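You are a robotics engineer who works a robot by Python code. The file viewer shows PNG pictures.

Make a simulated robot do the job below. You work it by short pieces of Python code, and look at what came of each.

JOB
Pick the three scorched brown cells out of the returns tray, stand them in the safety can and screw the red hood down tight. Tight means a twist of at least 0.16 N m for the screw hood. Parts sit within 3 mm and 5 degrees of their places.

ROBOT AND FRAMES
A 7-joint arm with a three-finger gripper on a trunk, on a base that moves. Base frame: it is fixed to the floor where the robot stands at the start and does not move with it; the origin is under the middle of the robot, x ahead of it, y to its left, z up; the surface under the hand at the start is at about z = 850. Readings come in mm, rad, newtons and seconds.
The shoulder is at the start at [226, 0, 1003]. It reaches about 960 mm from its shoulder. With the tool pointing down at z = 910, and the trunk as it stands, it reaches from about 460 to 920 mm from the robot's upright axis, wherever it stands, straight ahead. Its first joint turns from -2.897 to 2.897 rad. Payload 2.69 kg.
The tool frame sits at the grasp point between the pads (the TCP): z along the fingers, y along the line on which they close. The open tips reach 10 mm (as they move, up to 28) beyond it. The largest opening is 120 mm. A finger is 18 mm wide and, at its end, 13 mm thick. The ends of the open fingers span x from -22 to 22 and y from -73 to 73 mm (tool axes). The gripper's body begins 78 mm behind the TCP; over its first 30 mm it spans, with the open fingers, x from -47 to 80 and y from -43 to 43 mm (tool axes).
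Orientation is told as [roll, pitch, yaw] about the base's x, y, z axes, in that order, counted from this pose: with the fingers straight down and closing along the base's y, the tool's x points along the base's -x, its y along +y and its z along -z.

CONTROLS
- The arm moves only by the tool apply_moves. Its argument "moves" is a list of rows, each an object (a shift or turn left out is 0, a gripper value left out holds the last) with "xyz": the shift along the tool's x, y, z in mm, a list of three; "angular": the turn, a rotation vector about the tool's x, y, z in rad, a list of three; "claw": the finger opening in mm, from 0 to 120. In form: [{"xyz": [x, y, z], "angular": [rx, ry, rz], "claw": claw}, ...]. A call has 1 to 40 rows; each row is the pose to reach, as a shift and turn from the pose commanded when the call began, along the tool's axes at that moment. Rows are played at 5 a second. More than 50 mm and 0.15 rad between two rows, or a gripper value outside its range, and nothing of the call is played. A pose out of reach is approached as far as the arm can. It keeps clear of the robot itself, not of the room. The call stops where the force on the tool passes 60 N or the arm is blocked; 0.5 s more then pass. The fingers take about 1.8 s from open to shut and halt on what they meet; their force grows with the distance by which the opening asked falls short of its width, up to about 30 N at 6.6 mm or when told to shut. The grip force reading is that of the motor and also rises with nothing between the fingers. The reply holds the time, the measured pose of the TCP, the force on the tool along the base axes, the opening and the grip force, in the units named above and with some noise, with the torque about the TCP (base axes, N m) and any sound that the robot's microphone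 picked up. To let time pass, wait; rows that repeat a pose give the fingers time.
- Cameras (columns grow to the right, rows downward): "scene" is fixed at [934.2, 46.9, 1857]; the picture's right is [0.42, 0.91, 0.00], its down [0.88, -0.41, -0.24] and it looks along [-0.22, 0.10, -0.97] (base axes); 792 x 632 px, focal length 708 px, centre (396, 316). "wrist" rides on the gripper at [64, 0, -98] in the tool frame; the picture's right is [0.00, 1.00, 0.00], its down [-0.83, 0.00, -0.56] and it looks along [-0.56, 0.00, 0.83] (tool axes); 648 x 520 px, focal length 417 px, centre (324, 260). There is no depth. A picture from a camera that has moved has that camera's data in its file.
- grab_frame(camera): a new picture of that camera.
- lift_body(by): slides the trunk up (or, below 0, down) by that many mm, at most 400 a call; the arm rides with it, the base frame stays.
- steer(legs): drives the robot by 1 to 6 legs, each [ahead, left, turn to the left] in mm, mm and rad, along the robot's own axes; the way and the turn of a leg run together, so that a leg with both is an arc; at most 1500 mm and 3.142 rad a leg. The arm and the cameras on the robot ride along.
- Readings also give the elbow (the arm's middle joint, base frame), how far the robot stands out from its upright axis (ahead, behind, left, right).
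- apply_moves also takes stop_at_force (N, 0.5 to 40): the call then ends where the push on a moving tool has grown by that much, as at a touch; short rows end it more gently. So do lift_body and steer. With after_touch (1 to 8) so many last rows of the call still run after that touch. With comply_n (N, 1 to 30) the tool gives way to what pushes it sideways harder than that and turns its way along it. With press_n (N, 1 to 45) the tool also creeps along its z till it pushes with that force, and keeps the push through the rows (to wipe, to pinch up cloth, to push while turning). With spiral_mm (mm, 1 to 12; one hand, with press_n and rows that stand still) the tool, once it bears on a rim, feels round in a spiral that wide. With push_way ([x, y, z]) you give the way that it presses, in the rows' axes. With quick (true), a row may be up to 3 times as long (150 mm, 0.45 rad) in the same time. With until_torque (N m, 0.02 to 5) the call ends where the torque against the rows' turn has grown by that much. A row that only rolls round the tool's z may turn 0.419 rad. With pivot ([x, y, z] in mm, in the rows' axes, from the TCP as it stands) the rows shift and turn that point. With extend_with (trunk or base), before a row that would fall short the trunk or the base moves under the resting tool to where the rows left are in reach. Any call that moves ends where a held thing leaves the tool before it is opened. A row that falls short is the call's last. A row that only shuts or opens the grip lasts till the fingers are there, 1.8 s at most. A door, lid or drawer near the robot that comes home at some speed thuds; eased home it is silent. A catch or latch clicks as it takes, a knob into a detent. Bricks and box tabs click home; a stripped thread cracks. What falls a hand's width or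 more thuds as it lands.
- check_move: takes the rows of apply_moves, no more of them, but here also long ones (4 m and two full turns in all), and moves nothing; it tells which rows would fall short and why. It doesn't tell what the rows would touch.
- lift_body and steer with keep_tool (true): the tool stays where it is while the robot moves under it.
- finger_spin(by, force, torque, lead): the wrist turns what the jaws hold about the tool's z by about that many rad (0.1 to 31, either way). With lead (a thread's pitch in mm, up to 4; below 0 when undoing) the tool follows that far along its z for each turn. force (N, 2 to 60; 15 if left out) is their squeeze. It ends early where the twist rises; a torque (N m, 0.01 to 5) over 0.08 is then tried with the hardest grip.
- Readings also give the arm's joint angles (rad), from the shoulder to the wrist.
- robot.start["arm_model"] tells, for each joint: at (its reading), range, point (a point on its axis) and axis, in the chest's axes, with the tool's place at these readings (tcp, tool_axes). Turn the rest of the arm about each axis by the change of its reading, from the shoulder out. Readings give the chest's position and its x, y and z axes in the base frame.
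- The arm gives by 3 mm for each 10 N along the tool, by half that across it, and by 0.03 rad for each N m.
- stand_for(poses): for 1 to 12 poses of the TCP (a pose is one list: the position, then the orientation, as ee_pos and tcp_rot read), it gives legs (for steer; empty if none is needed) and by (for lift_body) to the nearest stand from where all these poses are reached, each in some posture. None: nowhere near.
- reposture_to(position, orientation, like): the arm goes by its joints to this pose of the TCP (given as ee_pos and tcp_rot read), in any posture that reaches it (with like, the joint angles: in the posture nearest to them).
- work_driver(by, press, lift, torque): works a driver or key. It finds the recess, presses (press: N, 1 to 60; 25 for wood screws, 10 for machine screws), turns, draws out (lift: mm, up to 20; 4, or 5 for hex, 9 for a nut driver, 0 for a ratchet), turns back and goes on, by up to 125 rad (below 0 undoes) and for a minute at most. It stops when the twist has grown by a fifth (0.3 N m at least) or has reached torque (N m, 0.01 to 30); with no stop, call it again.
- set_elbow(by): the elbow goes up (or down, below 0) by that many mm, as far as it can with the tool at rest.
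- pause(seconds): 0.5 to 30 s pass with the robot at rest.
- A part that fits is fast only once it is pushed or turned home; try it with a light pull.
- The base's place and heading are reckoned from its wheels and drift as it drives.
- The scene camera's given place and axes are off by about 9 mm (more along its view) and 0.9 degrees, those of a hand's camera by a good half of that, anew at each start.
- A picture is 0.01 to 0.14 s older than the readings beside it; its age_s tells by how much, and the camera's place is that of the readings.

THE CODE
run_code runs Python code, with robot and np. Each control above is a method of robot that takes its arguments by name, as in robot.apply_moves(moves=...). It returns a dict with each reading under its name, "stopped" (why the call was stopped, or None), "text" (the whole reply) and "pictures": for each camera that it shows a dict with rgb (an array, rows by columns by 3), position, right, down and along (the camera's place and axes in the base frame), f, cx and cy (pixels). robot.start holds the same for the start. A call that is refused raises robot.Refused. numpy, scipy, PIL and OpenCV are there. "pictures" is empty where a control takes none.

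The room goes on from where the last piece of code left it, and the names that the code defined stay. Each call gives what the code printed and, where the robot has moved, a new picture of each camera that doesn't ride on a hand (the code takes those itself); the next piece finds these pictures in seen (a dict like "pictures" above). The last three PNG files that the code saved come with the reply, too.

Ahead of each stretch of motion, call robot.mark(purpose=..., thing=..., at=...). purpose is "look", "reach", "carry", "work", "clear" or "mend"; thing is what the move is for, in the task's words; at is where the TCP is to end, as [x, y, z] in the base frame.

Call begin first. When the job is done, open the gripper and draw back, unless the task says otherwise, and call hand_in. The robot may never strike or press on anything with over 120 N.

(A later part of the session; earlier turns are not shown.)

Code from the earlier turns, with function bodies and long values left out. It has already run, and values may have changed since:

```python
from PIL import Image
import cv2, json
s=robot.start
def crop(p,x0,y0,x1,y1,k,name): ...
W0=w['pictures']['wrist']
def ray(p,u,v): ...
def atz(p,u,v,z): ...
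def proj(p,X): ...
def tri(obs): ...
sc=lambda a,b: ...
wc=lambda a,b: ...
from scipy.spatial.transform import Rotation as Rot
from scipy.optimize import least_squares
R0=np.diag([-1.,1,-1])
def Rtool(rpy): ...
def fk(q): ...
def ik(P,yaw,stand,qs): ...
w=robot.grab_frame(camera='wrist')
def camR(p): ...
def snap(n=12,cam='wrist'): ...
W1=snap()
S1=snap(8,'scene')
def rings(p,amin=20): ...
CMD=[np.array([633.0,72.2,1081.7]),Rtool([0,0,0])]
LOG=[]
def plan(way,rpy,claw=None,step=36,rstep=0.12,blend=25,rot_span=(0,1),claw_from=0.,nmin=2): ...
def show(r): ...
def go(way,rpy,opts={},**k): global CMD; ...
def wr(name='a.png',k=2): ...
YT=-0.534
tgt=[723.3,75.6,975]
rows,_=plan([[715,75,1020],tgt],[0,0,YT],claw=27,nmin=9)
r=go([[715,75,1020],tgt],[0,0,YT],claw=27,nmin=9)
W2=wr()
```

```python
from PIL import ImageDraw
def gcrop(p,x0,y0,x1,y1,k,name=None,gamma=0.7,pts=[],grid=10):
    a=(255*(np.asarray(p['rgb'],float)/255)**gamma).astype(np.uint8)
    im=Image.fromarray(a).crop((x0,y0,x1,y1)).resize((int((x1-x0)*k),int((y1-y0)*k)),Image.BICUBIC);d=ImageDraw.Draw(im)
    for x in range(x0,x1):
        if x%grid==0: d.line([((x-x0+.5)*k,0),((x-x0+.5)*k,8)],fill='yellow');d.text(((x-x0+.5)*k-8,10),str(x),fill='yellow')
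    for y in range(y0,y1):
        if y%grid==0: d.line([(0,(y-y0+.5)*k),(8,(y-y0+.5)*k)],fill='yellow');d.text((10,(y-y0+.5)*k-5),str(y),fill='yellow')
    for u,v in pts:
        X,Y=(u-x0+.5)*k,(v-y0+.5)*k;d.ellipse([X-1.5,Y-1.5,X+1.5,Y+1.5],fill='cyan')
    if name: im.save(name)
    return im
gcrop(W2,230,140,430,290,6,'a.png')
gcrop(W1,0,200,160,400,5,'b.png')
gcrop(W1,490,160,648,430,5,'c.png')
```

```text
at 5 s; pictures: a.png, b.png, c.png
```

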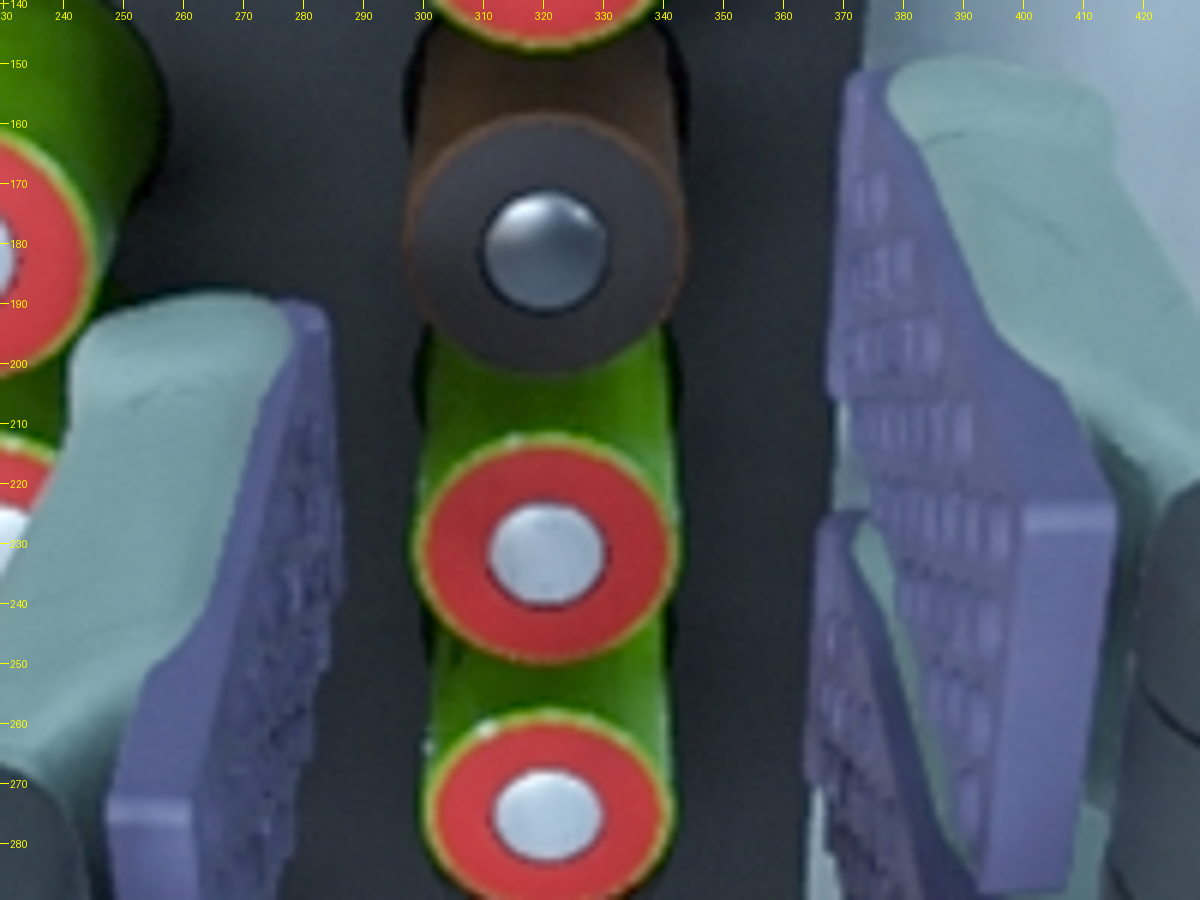

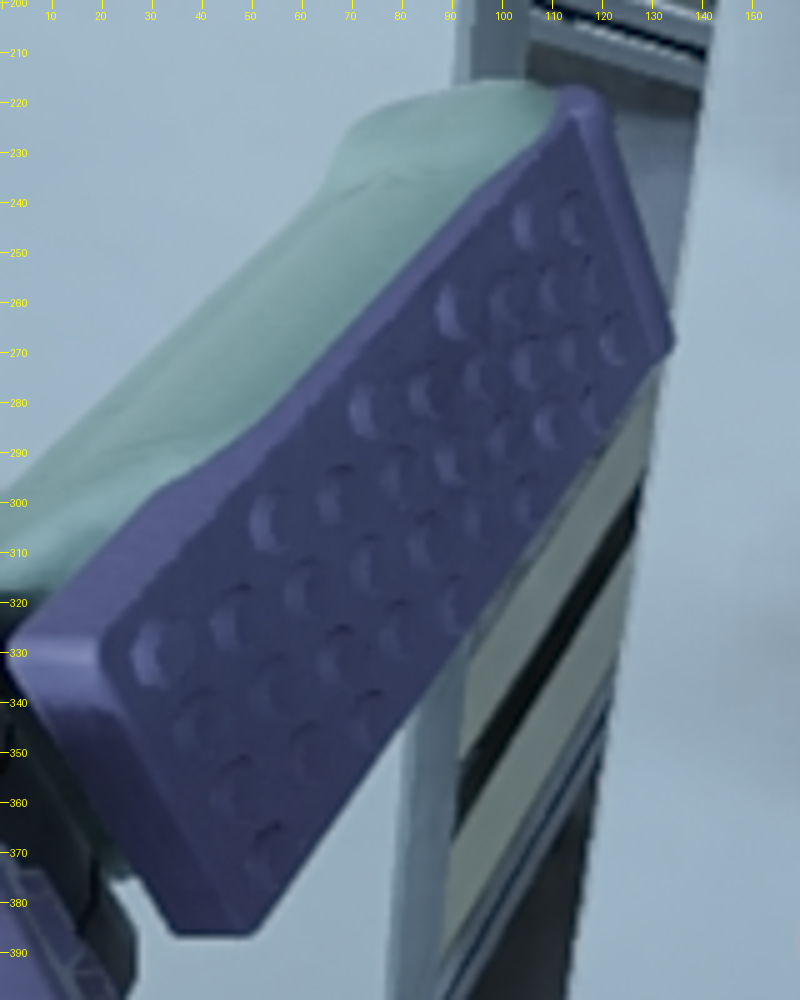

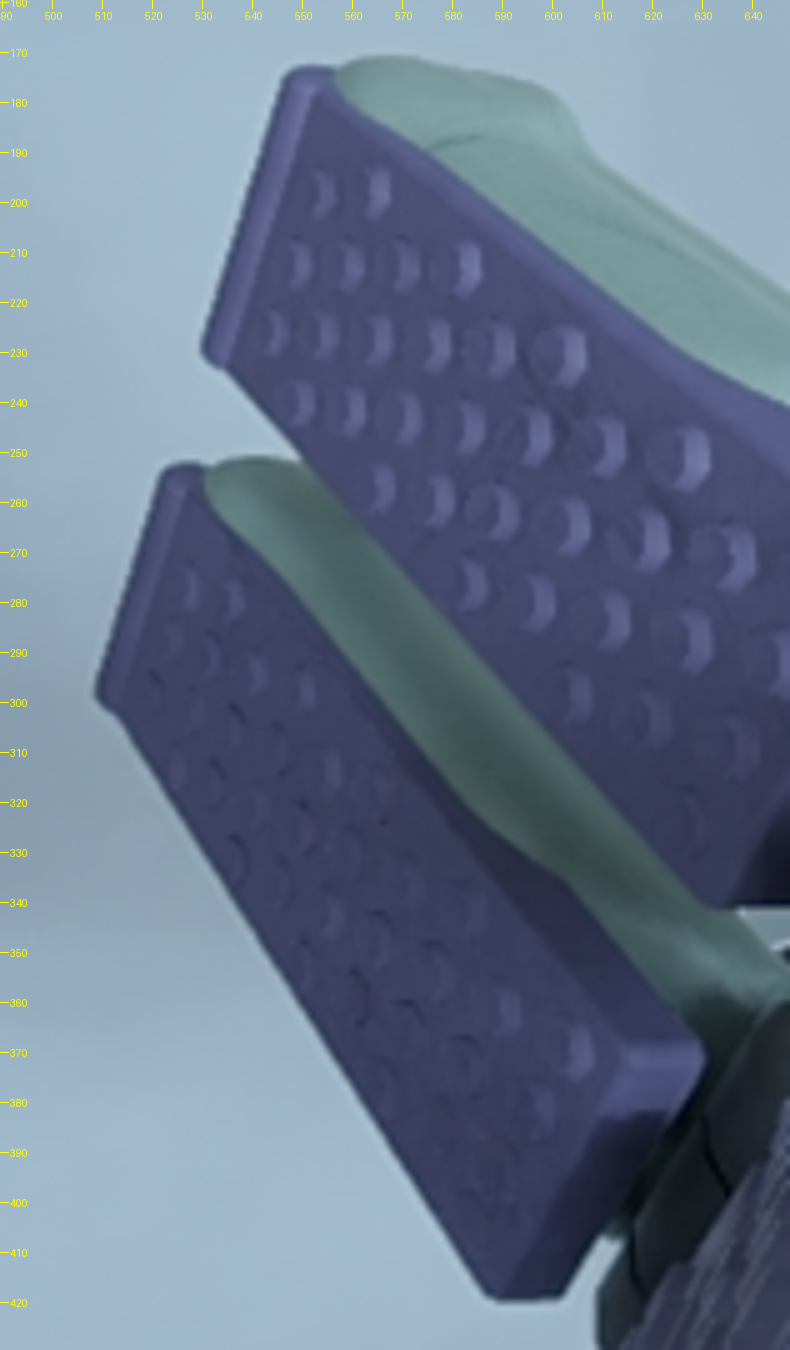

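```python
an=np.arctan2(0.555,0.832)
RM0=np.array([[0,1,0],[-np.cos(an),0,-np.sin(an)],[-np.sin(an),0,np.cos(an)]]).T; TM0=np.array([64,0,-98.])
# (view, side, cmul, wmul, base?, u, v)
FF=[(0,-1,0,1,0,119,217.5),(0,-1,0,-1,0,134.8,270),(0,-1,0,1,1,20,330.5),(0,-1,0,-1,1,51,387),
(0,1,1,1,0,546.3,173.5),(0,1,1,-1,0,529.5,232),(0,1,1,-1,1,629,341),(0,1,-1,1,0,522,253),(0,1,-1,-1,0,508,301),(0,1,-1,1,1,614,371),(0,1,-1,-1,1,586.5,419.5),
(1,-1,0,1,0,284.3,190.5),(1,-1,0,-1,0,287,237),(1,-1,0,1,1,261.5,274.3),(1,-1,0,-1,1,267.3,328),
(1,1,1,1,0,370.3,151.5),(1,1,1,-1,0,367.3,205),(1,1,1,1,1,400,225.3),(1,1,1,-1,1,392.5,288),(1,1,-1,1,0,366,225.5),(1,1,-1,-1,0,363.5,270),(1,1,-1,1,1,390.3,314.7),(1,1,-1,-1,1,385.3,362)]
gaps=[120,27.3]
def pt(c,X):
    Y=(np.atleast_2d(X)-(TM0+c[:3]))@(RM0@Rot.from_rotvec(c[3:6]).as_matrix());n=Y[:,:2]/Y[:,2:]
    n=n*(1+c[7]*(n**2).sum(1,keepdims=True))
    return np.squeeze(np.array([323.5,259.5])+416.9*(1+c[6])*n)
def fres(c,g):
    res=[]
    for v,sd,cm,wm,b,U,V in FF:
        X=np.array([cm*g[0]+wm*g[1],sd*(gaps[v]/2+g[5]+b*g[6+v]),g[3+v]-b*g[2]])
        res+=list((pt(c,X)-[U,V])/0.7)
    return res+[(g[0]+g[1]-21.7)/.5,(g[1]-8.7)/.4,(g[3]-9.8)/.6,g[5]/.5,g[6]/.3,g[7]/.3]
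def cprior(c): return list(c[:3]/3.5)+list(c[3:6]/0.007)+[c[6]/0.005,c[7]/0.02]
x0=np.r_[np.zeros(8),13,9,40,10,22,0,0,0]
o=least_squares(lambda x:np.array(fres(x[:8],x[8:])+cprior(x[:8])),x0,x_scale='jac')
print(o.x,np.sqrt(np.diag(np.linalg.inv(o.jac.T@o.jac))),o.fun)
def toolpose(W):
    R=camR(W)@RM0.T;return np.array(W['position'])-R@TM0,R
for W in(W0,W1,W2):
    P,R=toolpose(W);print(P,Rot.from_matrix(R@R0).as_euler('xyz'))
```

```text
[ 1.505 -1.498 -0.041  0.005  0.004  0.006 -0.     0.007 12.956  8.79
 46.207  9.801 28.271  0.251  0.939  1.679] [0.61  0.251 0.88  0.003 0.002 0.001 0.004 0.011 0.077 0.058 0.238 0.592
 0.618 0.124 0.193 0.116] [-0.03   2.062 -0.633 -1.724 -0.728 -2.052  1.082  1.858  0.885  1.324
  0.039 -2.171  0.246  1.284  0.315  1.54   0.608 -3.264 -0.489 -1.474
 -1.184  1.757 -0.953  1.737 -0.824  1.432  0.865 -1.343  0.735  1.247
  0.712  1.705  0.492 -1.343 -0.166 -1.758  0.343  0.269  0.43   0.678
  0.336 -2.992 -0.685 -0.347 -1.24   1.467  0.092  0.225  0.002  0.503
  3.132  5.596  0.43  -0.428 -0.012  0.65   0.551  0.859 -0.088  0.335]
[ 472.333 -155.667 1081.487] [ 0.    -0.001  0.004]
[ 632.848   72.619 1081.166] [0.001 0.001 0.001]
[723.663  74.501 976.081] [-0.002  0.002 -0.532]
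at 5 s; pictures: none, as the robot has not moved
```

```python
GREEN=[(0,1),(0,3),(1,1),(1,2),(1,3),(2,0),(2,2),(2,3)]  # (col,row)
def cellpos(t,c,r):
    ex=np.array([np.cos(t[3]),np.sin(t[3]),0]);ey=np.array([-np.sin(t[3]),np.cos(t[3]),0])
    return t[:3]+ex*(r-2)*t[4]+ey*(c-1)*t[5]
T0=np.array([723.5,29.5,920,YT,22.7,38.6])
def assoc(W,t):
    out=[]
    for e in rings(W):
        if e[4]<0.995: continue
        X=atz(W,e[0],e[1],t[2]);d=[np.linalg.norm(X-cellpos(t,*g)) for g in GREEN]
        if min(d)<9: out.append((GREEN[int(np.argmin(d))],e[:2]))
    return out
def meanpose(W,r):
    P,R=toolpose(W);R2=Rtool(r['tcp_rot'])
    return (P+np.array(r['ee_pos']))/2,R@Rot.from_rotvec(Rot.from_matrix(R.T@R2).as_rotvec()/2).as_matrix()
W0['pose']=meanpose(W0,s);W1['pose']=meanpose(W1,dict(ee_pos=[633.1,71.7,1081.9],tcp_rot=[.001,.001,-.003]));W2['pose']=meanpose(W2,r)
views=[W0,W1,W2]
for W in views: W['obs']=assoc(W,T0)
def totool(W,dp,X):
    P,R=W['pose'];return (X-(P+dp[:3]))@(R@Rot.from_rotvec(dp[3:]).as_matrix())
def allres(x):
    c,g,t=x[:8],x[8:16],x[16:22];res=fres(c,g)+cprior(c);res[50]*=.2;res[51]*=.2
    for i,W in enumerate(views):
        dp=x[22+6*i:28+6*i]
        res+=list(dp/(np.array([4,4,.5,.0015,.0015,.006]) if i==0 else np.array([.45,.45,.45,.0015,.0015,.002])))
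        for gg,uv in W['obs']: res+=list((pt(c,totool(W,dp,cellpos(t,*gg)))-uv)/.25)
    return np.array(res)
o=least_squares(allres,np.r_[x0,T0,np.zeros(6*len(views))],x_scale='jac');sd=np.sqrt(np.diag(np.linalg.inv(o.jac.T@o.jac)))
np.set_printoptions(precision=4)
print(o.x[:22],sd[:22],o.x[22:].reshape(-1,6),o.fun[60:].round(1),sep='\n')
C=o.x[:8];T=o.x[16:22]
print([cellpos(T,*b) for b in[(2,1),(0,2),(1,4)]]); print(totool(W2,o.x[-6:],cellpos(T,2,1)),pt(C,totool(W2,o.x[-6:],cellpos(T,2,1))))
```

```text
[  2.4621  -1.2778   0.2455  -0.0021   0.0021   0.0061   0.0049   0.0008
  13.0174   8.8342  45.7429   9.7925  28.2314   0.0344   1.6381   2.023
 719.6286  30.851  923.7194  -0.5381  22.2183  37.7581]
[0.5035 0.214  0.7525 0.0024 0.0016 0.0008 0.004  0.0056 0.074  0.0557
 0.2024 0.5915 0.6125 0.1243 0.2066 0.1211 0.6224 0.5074 1.2355 0.002
 0.1316 0.2283]
[[ 2.6269  0.3761  0.006  -0.      0.      0.0019]
 [-0.0914 -0.0241 -0.0064  0.0003  0.0001 -0.0001]
 [ 0.0582  0.0193  0.0015 -0.0001  0.0002  0.0001]]
[ 0.7  0.1  0.  -0.   0.   0.3  0.1  0.1  0.   0.1  0.1 -0.3  0.   0.
 -0.5 -0.1  0.3  0.3 -0.2 -0.1 -0.   0.2  0.1 -0.1 -0.2 -0.1 -0.1  0.
  0.   0.1 -0.3  0.1 -0.1  0.3  0.3 -0.5 -0.1  0.   0.4 -0.   0.1  0.
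  0.  -0.1  0.1  0.  -0.  -0.2  0.3 -0.3  0.2  0.3 -0.2 -0.1 -0.  -0.1
 -0.2  0.3]
[array([719.8994,  74.6603, 923.7194]), array([700.2789,  -1.5721, 923.7194]), array([757.7866,   8.0788, 923.7194])]
[ 2.2108 -1.9651 51.884 ] [320.3448 181.1861]
at 5 s; pictures: none, as the robot has not moved
```

```python
YT=-0.537
tgt=[720.6,74.8,956]
robot.mark(purpose='reach',thing='scorched brown cell',at=tgt)
r=go([tgt],[0,0,YT],claw=24,nmin=3)
W3=wr();W3['pose']=meanpose(W3,r);W3['obs']=assoc(W3,T0);views.append(W3)
o=least_squares(allres,np.r_[x0,T0,np.zeros(6*len(views))],x_scale='jac');sd=np.sqrt(np.diag(np.linalg.inv(o.jac.T@o.jac)))
print(W3['pose'],o.x[:22],sd[:22],o.x[22:].reshape(-1,6),o.fun[-20:].round(1),sep='\n')
C=o.x[:8];T=o.x[16:22]
print([cellpos(T,*b) for b in[(2,1),(0,2),(1,4)]]); print(totool(W3,o.x[-6:],cellpos(T,2,1)),pt(C,totool(W3,o.x[-6:],cellpos(T,2,1))))
```

```text
time_s: 5.8
ee_pos: [720.9, 76.5, 956.7]
tcp_rot: [-0.001, 0.003, -0.536]
contact_force: [-0.1, -0.4, 0.2]
wrist_torque: [-0.01, 0.0, 0.04]
finger_gap: 24.2
grasp_force: 0.2
joint angles: [-0.705, 1.848, 1.178, 2.121, 1.121, 1.742, 2.162]
elbow: [671.8, 424.0, 1113.7]
joints allow a turn about the tool's z of: [0.873, -5.236]
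trunk travel left (down, up): [-580.0, 33.0]
robot x, y, heading: [160.0, 228.1, -0.001]
stands out: [609.0, 306.0, 306.0, 306.0]
chest position: [286.6, 230.9, 1004.5]
chest axes: [[1.0, -0.003, 0.0], [0.003, 1.0, 0.0], [0.0, 0.0, 1.0]]
(array([720.4471,  76.3319, 956.8283]), array([[-0.8612,  0.5082, -0.0021],
       [ 0.5082,  0.8612, -0.    ],
       [ 0.0018, -0.0011, -1.    ]]))
[  2.1833  -1.2769   0.3671  -0.0008   0.0021   0.006    0.0042  -0.003
  12.996    8.8192  45.7913   9.7889  28.2551   0.0176   1.599    2.0089
 719.9386  31.1005 922.9196  -0.537   22.3082  37.8837]
[0.4795 0.1956 0.7436 0.0022 0.0015 0.0008 0.0039 0.0048 0.073  0.0551
 0.1957 0.5915 0.6118 0.1238 0.2011 0.1202 0.4852 0.4514 1.0635 0.0017
 0.1189 0.2104]
[[ 2.5124  0.0541 -0.0314  0.0002  0.0001  0.0018]
 [-0.1362  0.2384  0.0839 -0.     -0.0001 -0.0009]
 [ 0.1247  0.5297 -0.2034 -0.0005 -0.     -0.001 ]
 [-0.0204 -0.7688  0.1449  0.0006  0.0005  0.0014]]
[-0.1 -0.2 -0.3 -0.2 -0.  -1.7  0.3  0.4  0.3  0.7  0.  -0.7  0.   0.1
  0.4 -0.4 -0.7 -0.1  0.1  1.1]
[array([720.1494,  75.064 , 922.9196]), array([700.5595,  -1.4513, 922.9196]), array([758.2755,   8.2773, 922.9196])]
[-0.0942 -0.5123 34.0543] [324.5022 207.8035]
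at 6 s; pictures: scene, a.png
```

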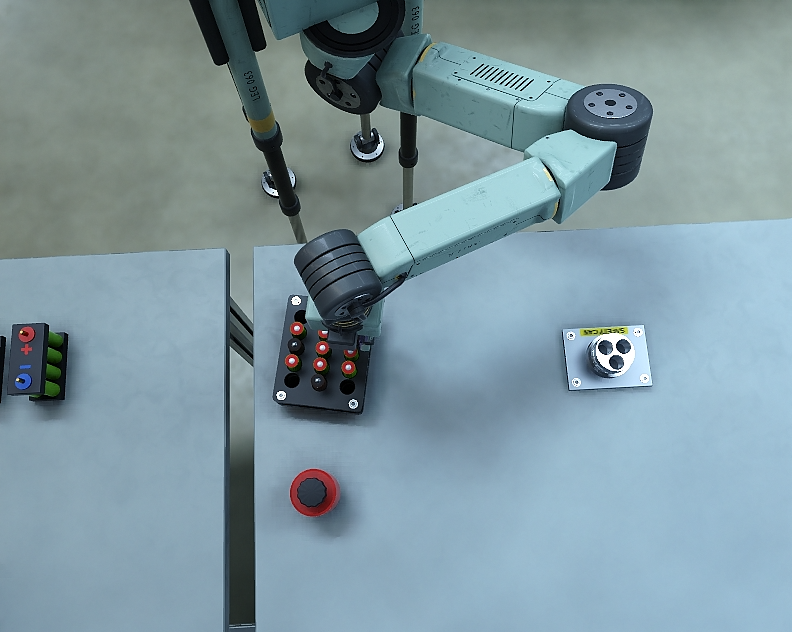

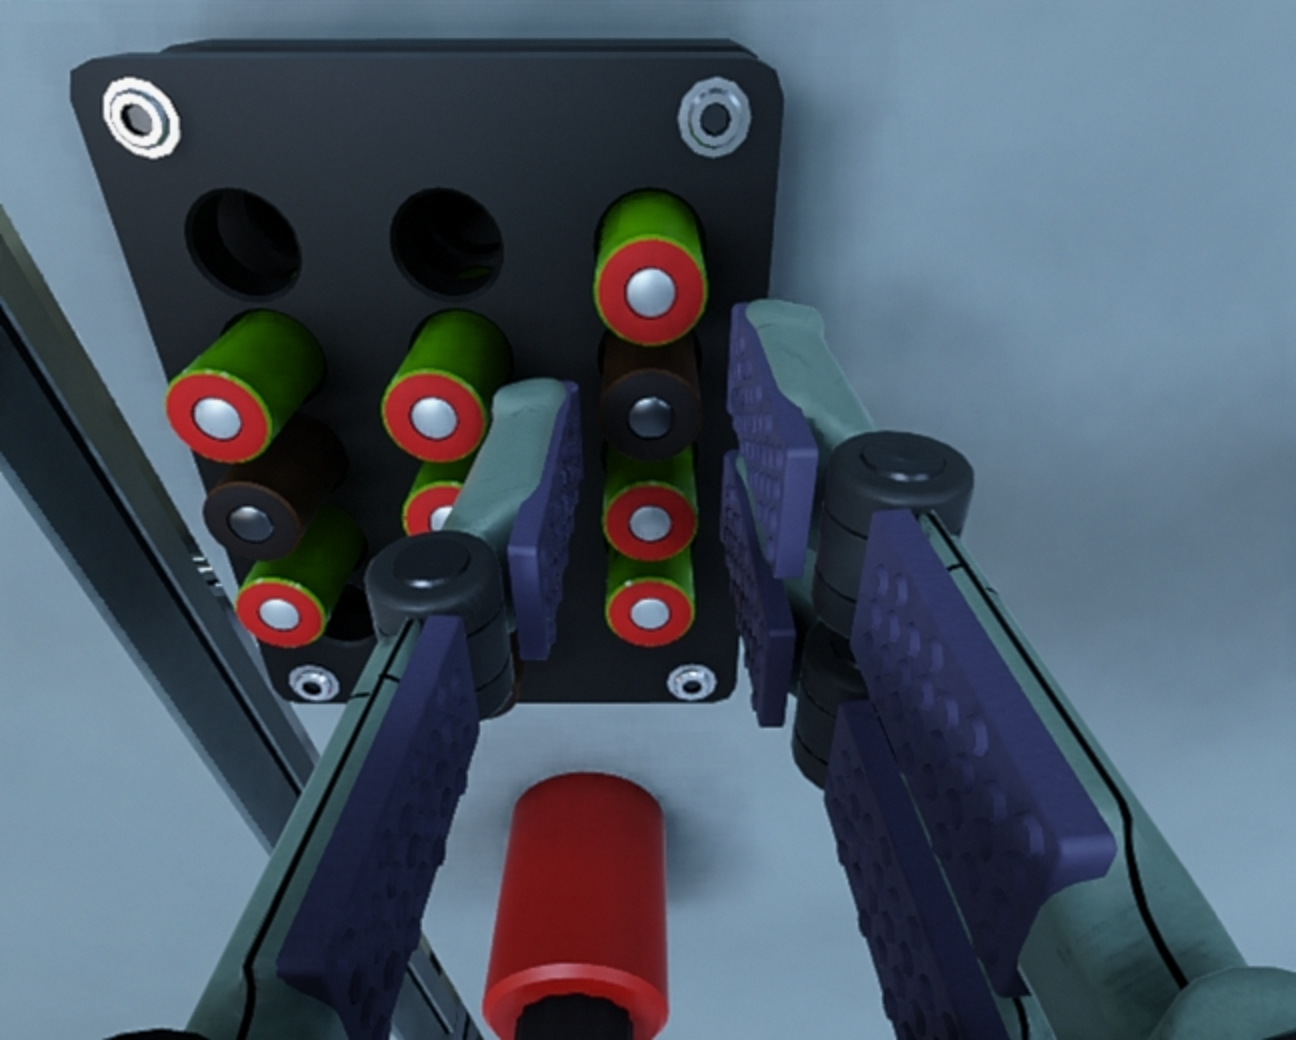

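```python
tgt=[720.6,74.9,935]
robot.mark(purpose='reach',thing='scorched brown cell',at=tgt)
r=go([tgt],[0,0,YT],nmin=3,opts=dict(stop_at_force=6))
if not r['stopped']:
    r=robot.apply_moves(moves=[{'claw':14}]);show(r)
W4=wr();W4['pose']=meanpose(W4,r)
```

```text
time_s: 7.2
ee_pos: [719.9, 75.8, 936.7]
tcp_rot: [-0.001, 0.004, -0.536]
contact_force: [0.0, -0.4, -0.4]
wrist_torque: [-0.01, -0.01, 0.03]
finger_gap: 24.2
grasp_force: 0.0
joint angles: [-0.705, 1.822, 1.218, 2.15, 1.161, 1.716, 2.155]
elbow: [672.2, 429.3, 1103.2]
joints allow a turn about the tool's z of: [0.873, -5.236]
trunk travel left (down, up): [-580.0, 33.0]
robot x, y, heading: [160.0, 228.1, -0.001]
stands out: [611.0, 306.0, 306.0, 306.0]
chest position: [286.6, 231.0, 1004.5]
chest axes: [[1.0, -0.003, 0.0001], [0.003, 1.0, 0.0], [-0.0001, 0.0, 1.0]]
time_s: 7.8
ee_pos: [719.9, 75.8, 936.5]
tcp_rot: [-0.001, 0.004, -0.536]
contact_force: [-0.3, 0.0, -0.2]
mean force: [0.24, -0.12, -0.2]
wrist_torque: [0.01, -0.03, -0.05]
finger_gap: 17.8
grasp_force: 13.5
joint angles: [-0.705, 1.822, 1.218, 2.15, 1.161, 1.716, 2.155]
elbow: [672.2, 429.3, 1103.2]
joints allow a turn about the tool's z of: [0.873, -5.236]
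trunk travel left (down, up): [-580.0, 33.0]
robot x, y, heading: [160.0, 228.1, -0.001]
stands out: [611.0, 306.0, 306.0, 306.0]
chest position: [286.6, 230.9, 1004.5]
chest axes: [[1.0, -0.003, 0.0], [0.003, 1.0, 0.0], [0.0, 0.0, 1.0]]
at 8 s; pictures: scene, a.png
```

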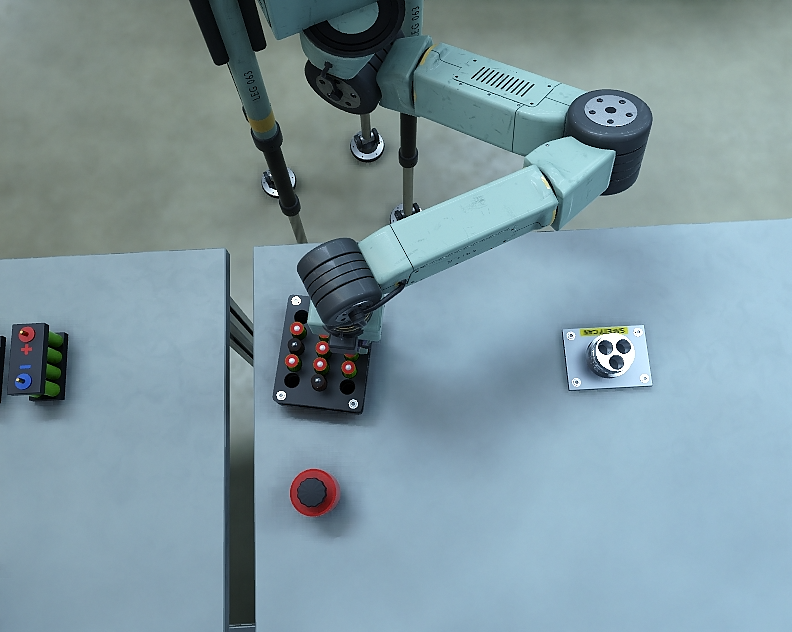

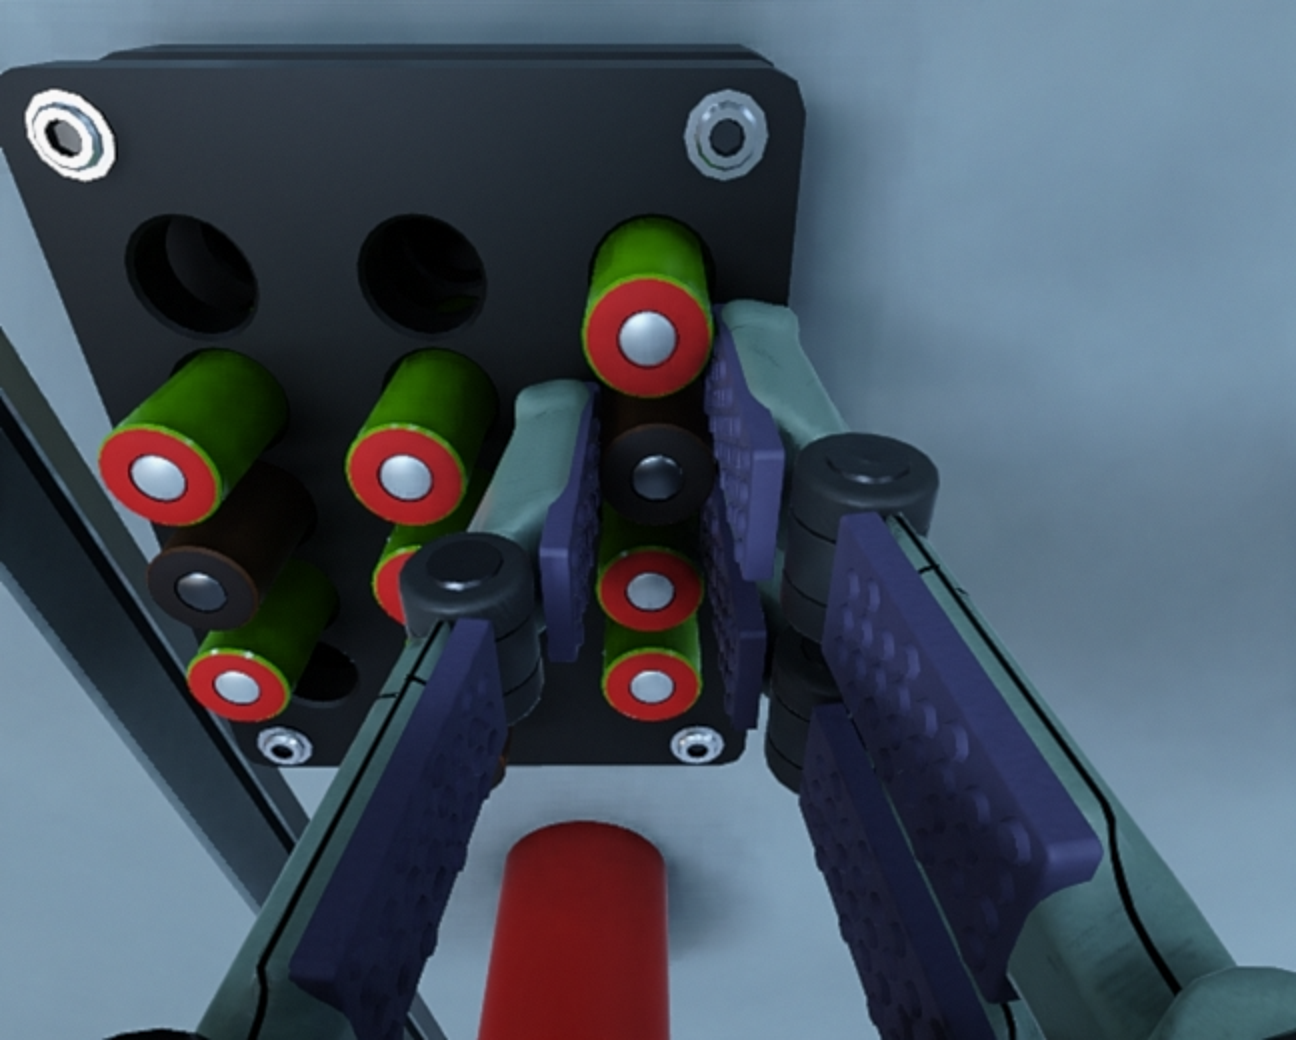

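```python
def show(r):
    print({k:r[k] for k in('stopped','time_s','ee_pos','tcp_rot','contact_force','wrist_torque','finger_gap','grasp_force','joint angles') if k in r})
    skip=('time_s','ee_pos','tcp_rot','contact_force','wrist_torque','finger_gap','grasp_force','joint angles','elbow','robot x','stands out','chest axes')
    print(' | '.join(l for l in r['text'].split('\n') if not l.startswith(skip)))
tgt=[903,387.5,1018]
way=[[720.6,74.9,1030],tgt]
kw=dict(step=32,blend=22,rot_span=(0.22,0.95))
rows,_=plan(way,[0,0,-0.1],**kw)
ck=robot.check_move(moves=rows)['text'];print(len(rows),ck);print(np.array([x['xyz'] for x in rows]).round(1)[:9])
if 'every row' in ck:
    robot.mark(purpose='carry',thing='scorched brown cell',at=tgt)
    r=go(way,[0,0,-0.1],**kw)
    W5=wr();W5['pose']=meanpose(W5,r);print(W5['pose'])
```

```text
20 every row is in reach
[[  0.    0.   -7.7]
 [  0.    0.  -19.4]
 [  0.    0.  -35.1]
 [  0.    0.  -54.5]
 [  0.    0.3 -77.3]
 [  0.1  16.6 -94.1]
 [  0.4  44.7 -93.5]
 [  0.7  74.6 -92.5]
 [  0.9 105.9 -91.5]]
{'stopped': 'stopped in row 11: the held thing left the tool; the commanded pose is now the measured one', 'time_s': 10.2, 'ee_pos': [794.2, 203.7, 1024.2], 'tcp_rot': [-0.009, 0.002, -0.366], 'contact_force': [0.6, -0.3, -0.1], 'wrist_torque': [0.02, -0.01, -0.01], 'finger_gap': 12.5, 'grasp_force': 0.1, 'joint angles': [-0.951, 1.892, 1.103, 1.868, 1.096, 1.89, 2.429]}
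joints allow a turn about the tool's z of: [0.524, -5.585] | trunk travel left (down, up): [-580.0, 33.0] | chest position: [286.7, 229.8, 1002.9] | heard: thud | stopped in row 11: the held thing left the tool; the commanded pose is now the measured one
(array([ 795.0651,  203.0415, 1025.0666]), array([[-0.9348,  0.3551, -0.0044],
       [ 0.3552,  0.9348, -0.0072],
       [ 0.0015, -0.0083, -1.    ]]))
at 11 s; pictures: scene, a.png
```

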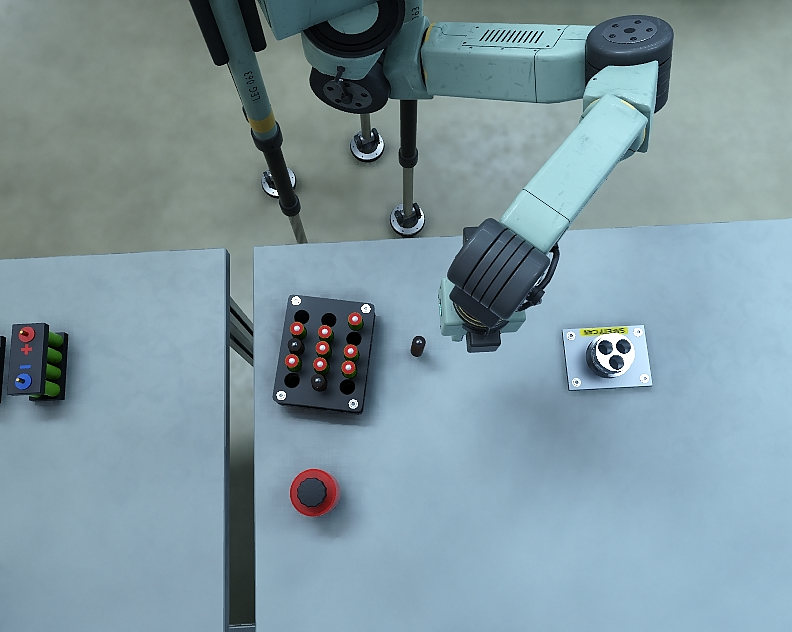

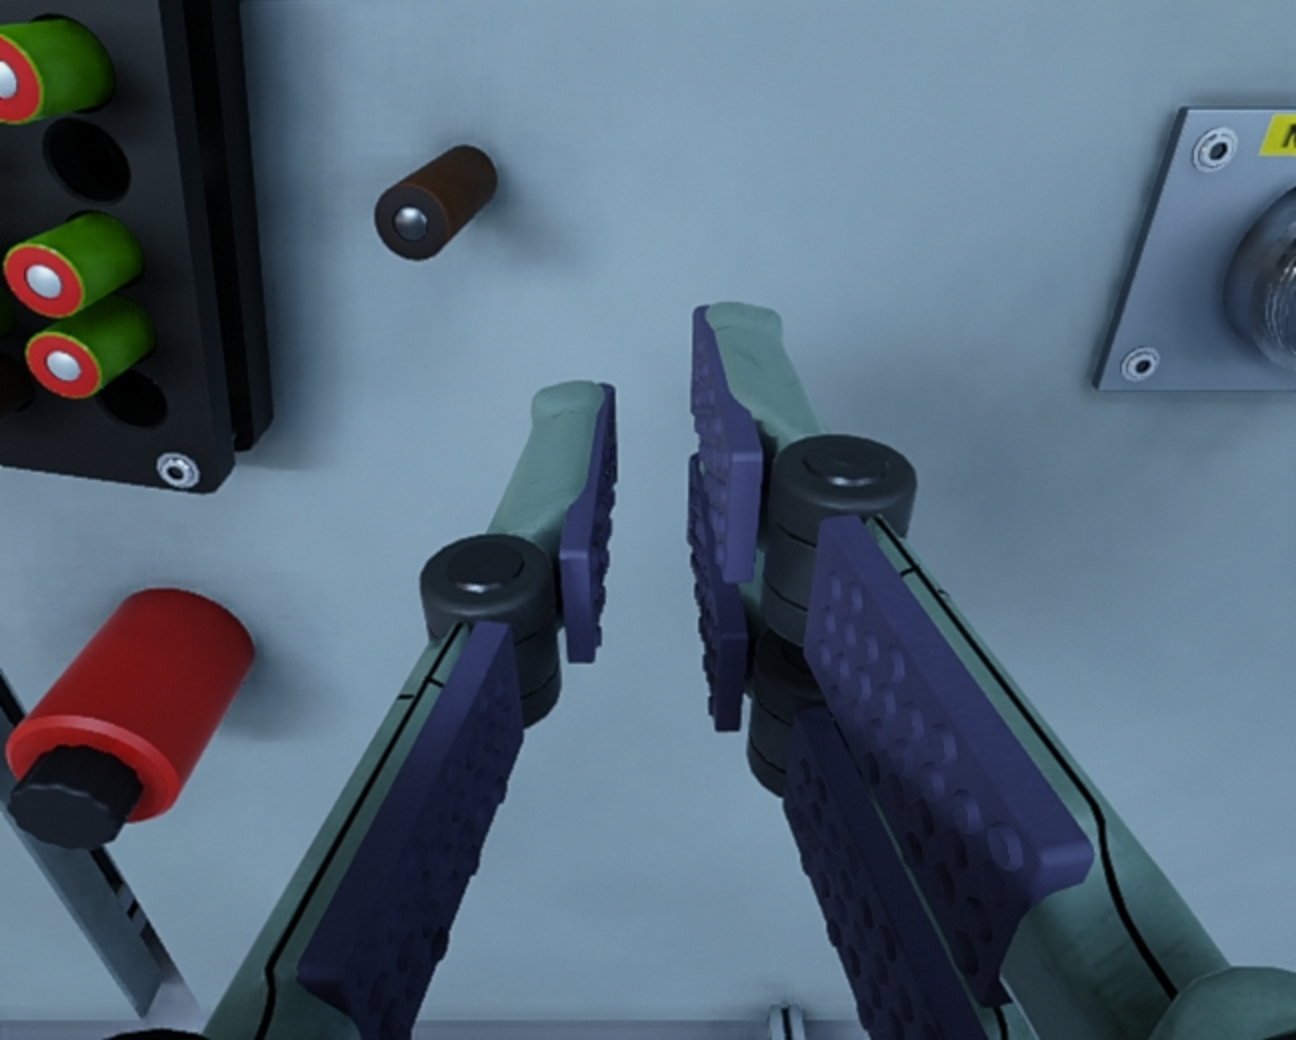

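```python
def cray(W,u,v):
    P,R=W['pose'];n=(np.array([u,v])-[323.5,259.5])/(416.9*(1+C[6]));n=n/(1+C[7]*(n@n))
    d=R@RM0@Rot.from_rotvec(C[3:6]).as_matrix()@np.r_[n,1]
    return P+R@(TM0+C[:3]),d/np.linalg.norm(d)
def catz(W,u,v,z):
    o,d=cray(W,u,v);return o+d*(z-o[2])/d[2]
def cproj(W,X): return pt(C,totool(W,np.zeros(6),np.array(X,float)))
def circ(c,rad,n=24): return np.array([[c[0]+rad*np.cos(a),c[1]+rad*np.sin(a),c[2]] for a in np.arange(n)*2*np.pi/n])
W5b=wr(None);print(np.abs(W5b['rgb'].astype(float)-W5['rgb'])[60:140,180:260].mean())
for z in(905,910,915,920): print(catz(W5,205.5,109.5,z))
for z in(848,850,853): print(catz(W5,233,89,z))
Xc=catz(W5,205.5,109.5,916)
gcrop(W5,170,55,270,145,9,'a.png',pts=np.r_[cproj(W5,circ(Xc,9.2)),cproj(W5,circ(Xc-[0,0,65],9.2))])
S2=robot.grab_frame(camera='scene')['pictures']['scene'];gcrop(S2,330,300,450,390,8,'b.png')
gcrop(W4,250,130,420,320,6,'c.png',gamma=0.5)
print(rings(W5),cproj(W5,cellpos(T,2,3)))
```

```text
12.191302083333333
[762.0492 150.3139 905.    ]
[761.3864 152.0527 910.    ]
[760.7235 153.7915 915.    ]
[760.0606 155.5302 920.    ]
[764.888  152.6902 848.    ]
[764.6571 153.2242 850.    ]
[764.3109 154.0251 853.    ]
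[[ 48.5537 369.2513  76.218   98.3153   0.507 ]
 [ 30.8912 182.71    25.9944  38.9621   0.9995]
 [ 21.1212 140.2537  28.5973  42.4684   0.9993]] [ 26.2311 182.4516]
at 11 s; pictures: a.png, b.png, c.png
```

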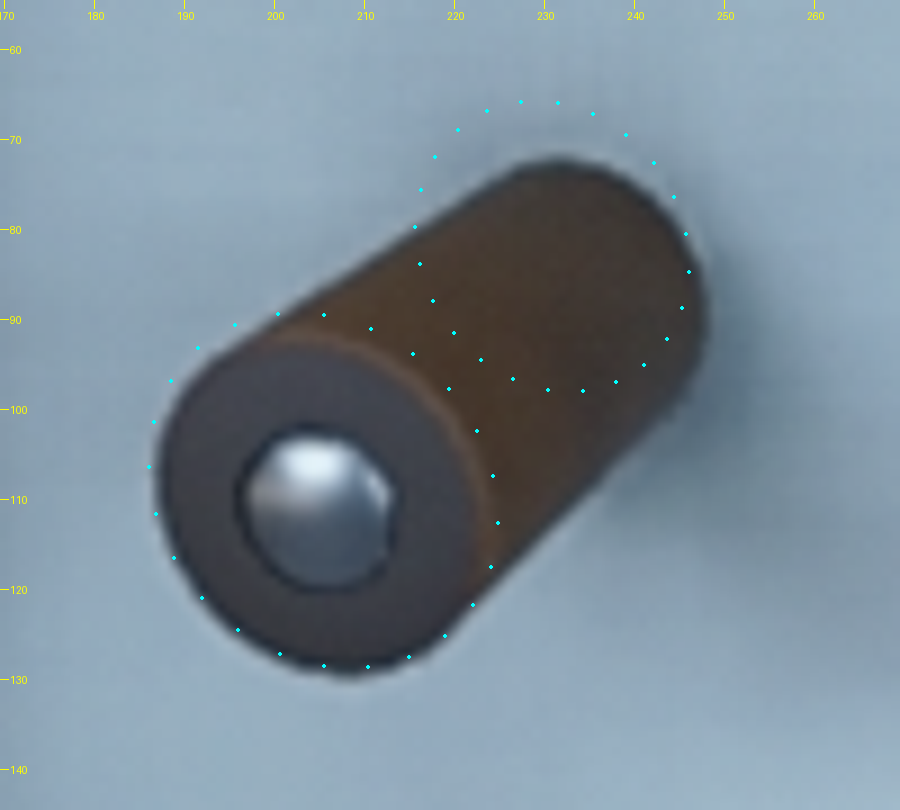

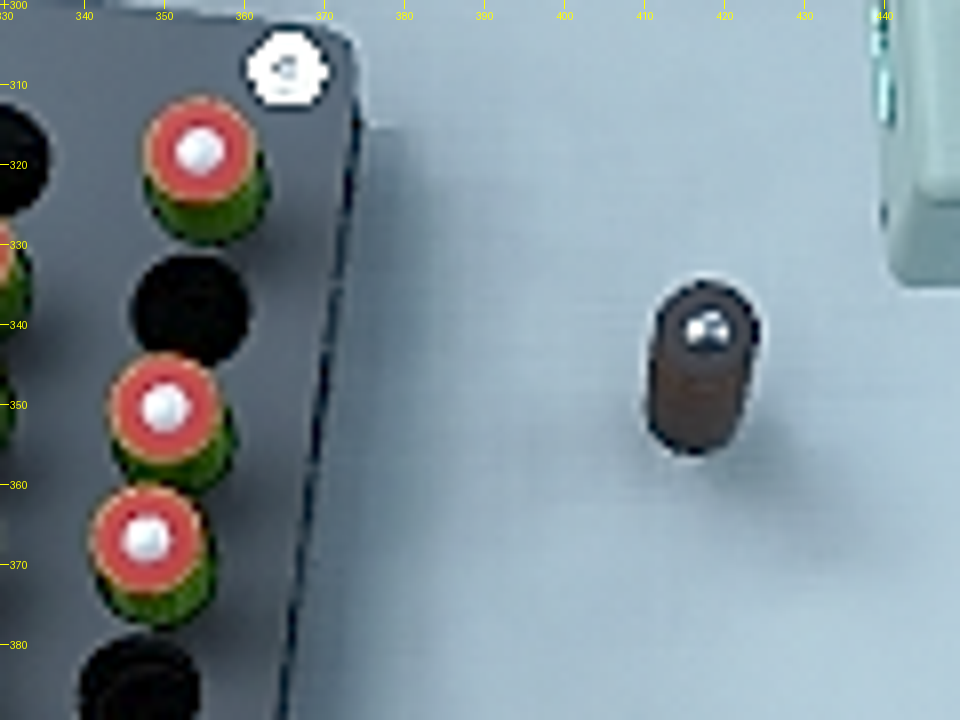

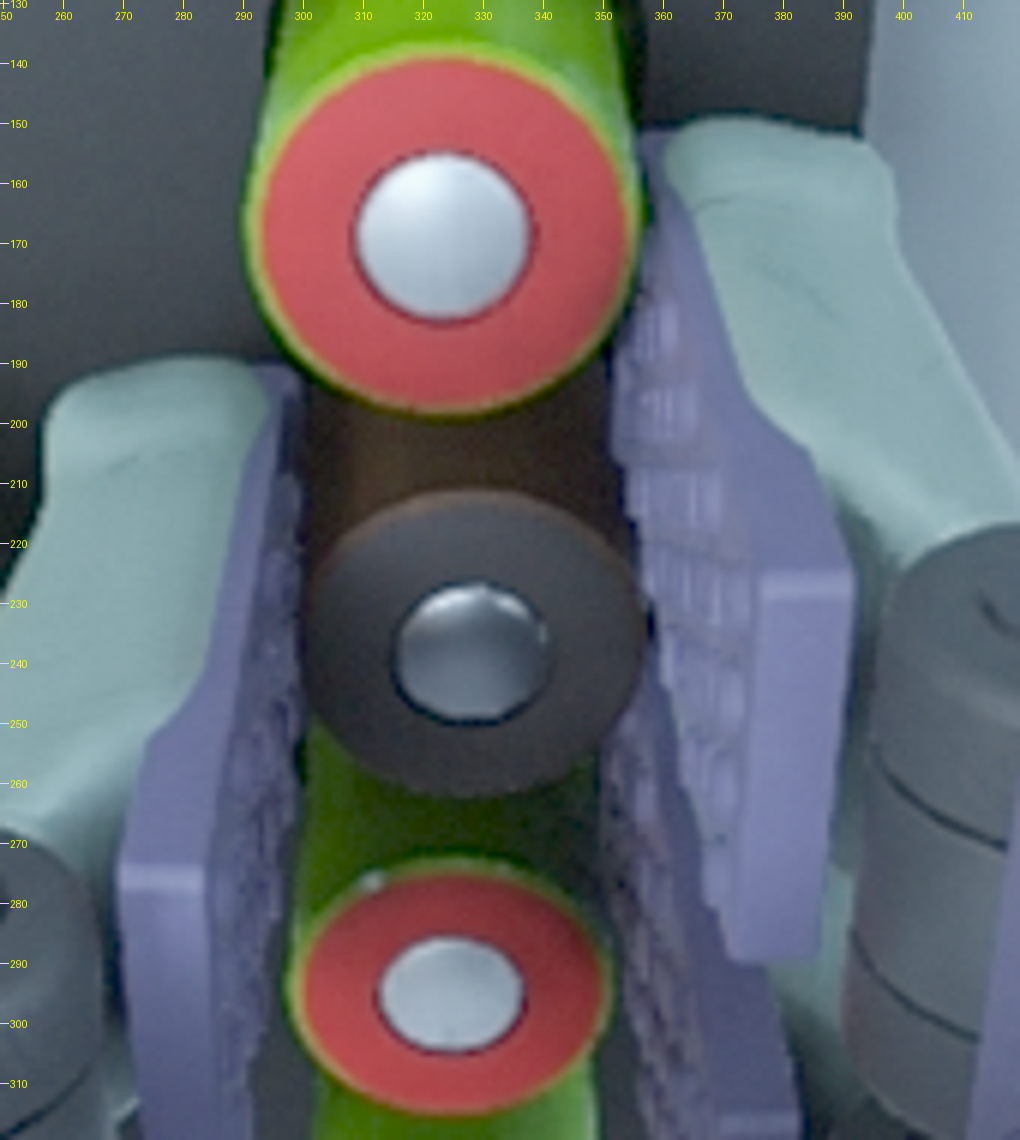

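```python
W6=wr(None);W6['pose']=toolpose(W6);print(W6['pose'],toolpose(W5b))
print(np.abs(W5b['rgb'].astype(float)-W6['rgb'])[60:140,180:260].mean())
gcrop(W6,160,55,260,145,9,'a.png')
print(rings(W6),cproj(W6,cellpos(T,2,3)))
```

```text
(array([ 795.9137,  202.4452, 1025.832 ]), array([[-0.9359,  0.3522, -0.0039],
       [ 0.3522,  0.9359, -0.0073],
       [ 0.0011, -0.0082, -1.    ]])) (array([ 795.9137,  202.4452, 1025.832 ]), array([[-0.9359,  0.3522, -0.0039],
       [ 0.3522,  0.9359, -0.0073],
       [ 0.0011, -0.0082, -1.    ]]))
5.198645833333333
[[ 51.2796 361.9525  78.6949 106.5761   0.6032]
 [ 30.7022 182.7656  26.0403  38.9626   0.9992]
 [ 20.9631 140.3494  28.5518  42.5316   0.9993]] [ 26.2862 179.0543]
at 11 s; pictures: a.png
```

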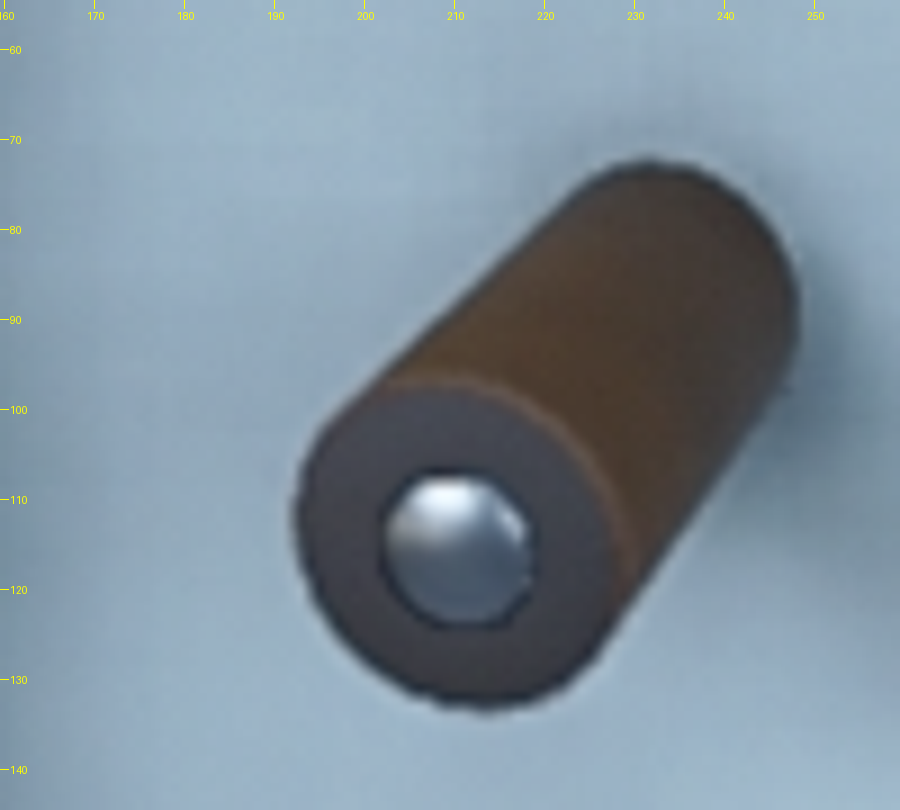

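```python
r=robot.pause(seconds=1.0);show(r)
W6=wr(None);W6['pose']=meanpose(W6,r);print(W6['pose'],toolpose(W6)[0])
print(rings(W6),cproj(W6,cellpos(T,2,3)))
for z in(905,910,915,920): print(catz(W6,211,114.5,z))
for z in(848,850,853): print(catz(W6,233,88.5,z))
Xc=catz(W6,211,114.5,913)
gcrop(W6,170,55,270,145,9,'a.png',pts=np.r_[cproj(W6,circ(Xc,9.1)),cproj(W6,circ(Xc-[0,0,63],9.1))])
```

```text
{'stopped': None, 'time_s': 12.2, 'ee_pos': [794.0, 203.3, 1024.0], 'tcp_rot': [-0.007, 0.002, -0.366], 'contact_force': [-0.4, 0.4, 0.0], 'wrist_torque': [0.0, -0.03, -0.01], 'finger_gap': 12.5, 'grasp_force': 0.1, 'joint angles': [-0.951, 1.892, 1.103, 1.869, 1.096, 1.89, 2.428]}
mean force: [-0.04, -0.25, -0.02] | trunk travel left (down, up): [-580.0, 33.0] | chest position: [286.6, 229.6, 1002.9]
(array([ 794.9555,  202.8747, 1024.9146]), array([[-0.9349,  0.355 , -0.0042],
       [ 0.355 ,  0.9348, -0.0066],
       [ 0.0016, -0.0076, -1.    ]])) [ 795.9109  202.4494 1025.8293]
[[ 51.4059 361.5921  78.1948 107.6379   0.603 ]
 [ 30.6999 182.7574  26.0338  38.9568   0.9993]
 [ 20.9805 140.3499  28.5484  42.4951   0.9992]] [ 26.1793 182.6971]
[765.1161 151.6588 905.    ]
[764.3792 153.3623 910.    ]
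[763.6423 155.0659 915.    ]
[762.9054 156.7694 920.    ]
[764.5415 152.8266 848.    ]
[764.3121 153.3581 850.    ]
[763.968  154.1553 853.    ]
at 12 s; pictures: scene, a.png
```

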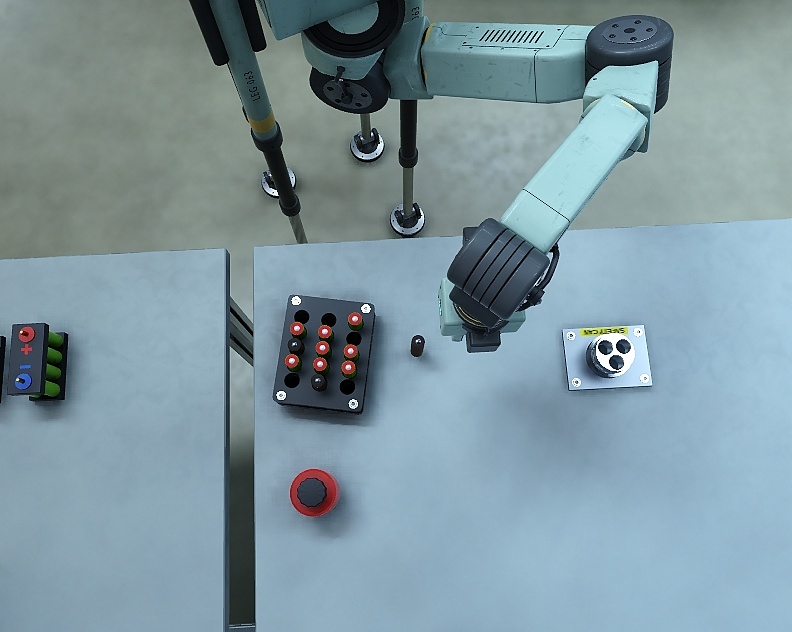

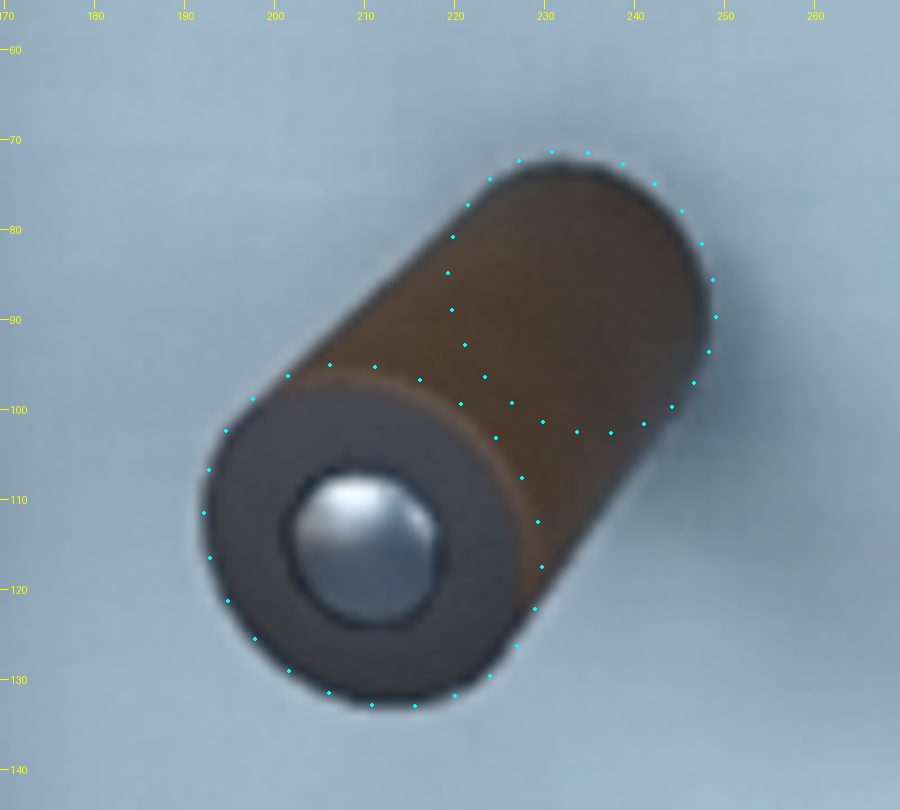

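```python
CMD=[np.array([794.7,203.1,1024.7]),W6['pose'][1].copy()]
tgt=[763.7,153.2,950]
robot.mark(purpose='mend',thing='scorched brown cell',at=tgt)
r=go([[764,154,985],tgt],[0,0,-0.3],claw=34,nmin=6)
def mp(W,r,wc=1/3):
    P,R=meanpose(W,r);return P*(1-wc)+wc*CMD[0],R
W7=wr();W7['pose']=mp(W7,r);print(W7['pose'],toolpose(W7)[0])
print(rings(W7),[cproj(W7,cellpos(T,2,i)) for i in(0,2,3)])
Xc=np.array([763.7,153.2,914])
gcrop(W7,280,150,380,250,9,'b.png',pts=np.r_[cproj(W7,circ(Xc,9.0)),cproj(W7,circ(Xc-[0,0,64],9.0))])
```

```text
{'stopped': None, 'time_s': 13.8, 'ee_pos': [763.7, 153.2, 951.4], 'tcp_rot': [0.001, 0.003, -0.3], 'contact_force': [-0.6, 0.0, 0.2], 'wrist_torque': [0.01, 0.02, 0.05], 'finger_gap': 34.5, 'grasp_force': 0.1, 'joint angles': [-0.902, 1.845, 1.21, 2.075, 1.152, 1.74, 2.182]}
joints allow a turn about the tool's z of: [0.873, -5.236] | trunk travel left (down, up): [-580.0, 33.0] | chest position: [286.6, 229.7, 1003.0]
(array([763.7176, 152.4344, 950.73  ]), array([[-0.9558,  0.294 , -0.001 ],
       [ 0.294 ,  0.9558,  0.0021],
       [ 0.0016,  0.0017, -1.    ]])) [763.7527 150.9032 950.7899]
[[ 50.5691 452.3356  86.9999 108.4309   0.6504]
 [ 66.702  275.9706  33.0633  50.9493   0.9995]
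 [ 60.4028 224.5237  38.2221  56.3943   0.9995]
 [ 43.8194  90.6768  51.4664  73.1479   0.9999]] [array([38.1885, 90.527 ]), array([ 55.6508, 225.1438]), array([ 62.3958, 276.7965])]
at 14 s; pictures: scene, a.png, b.png
```

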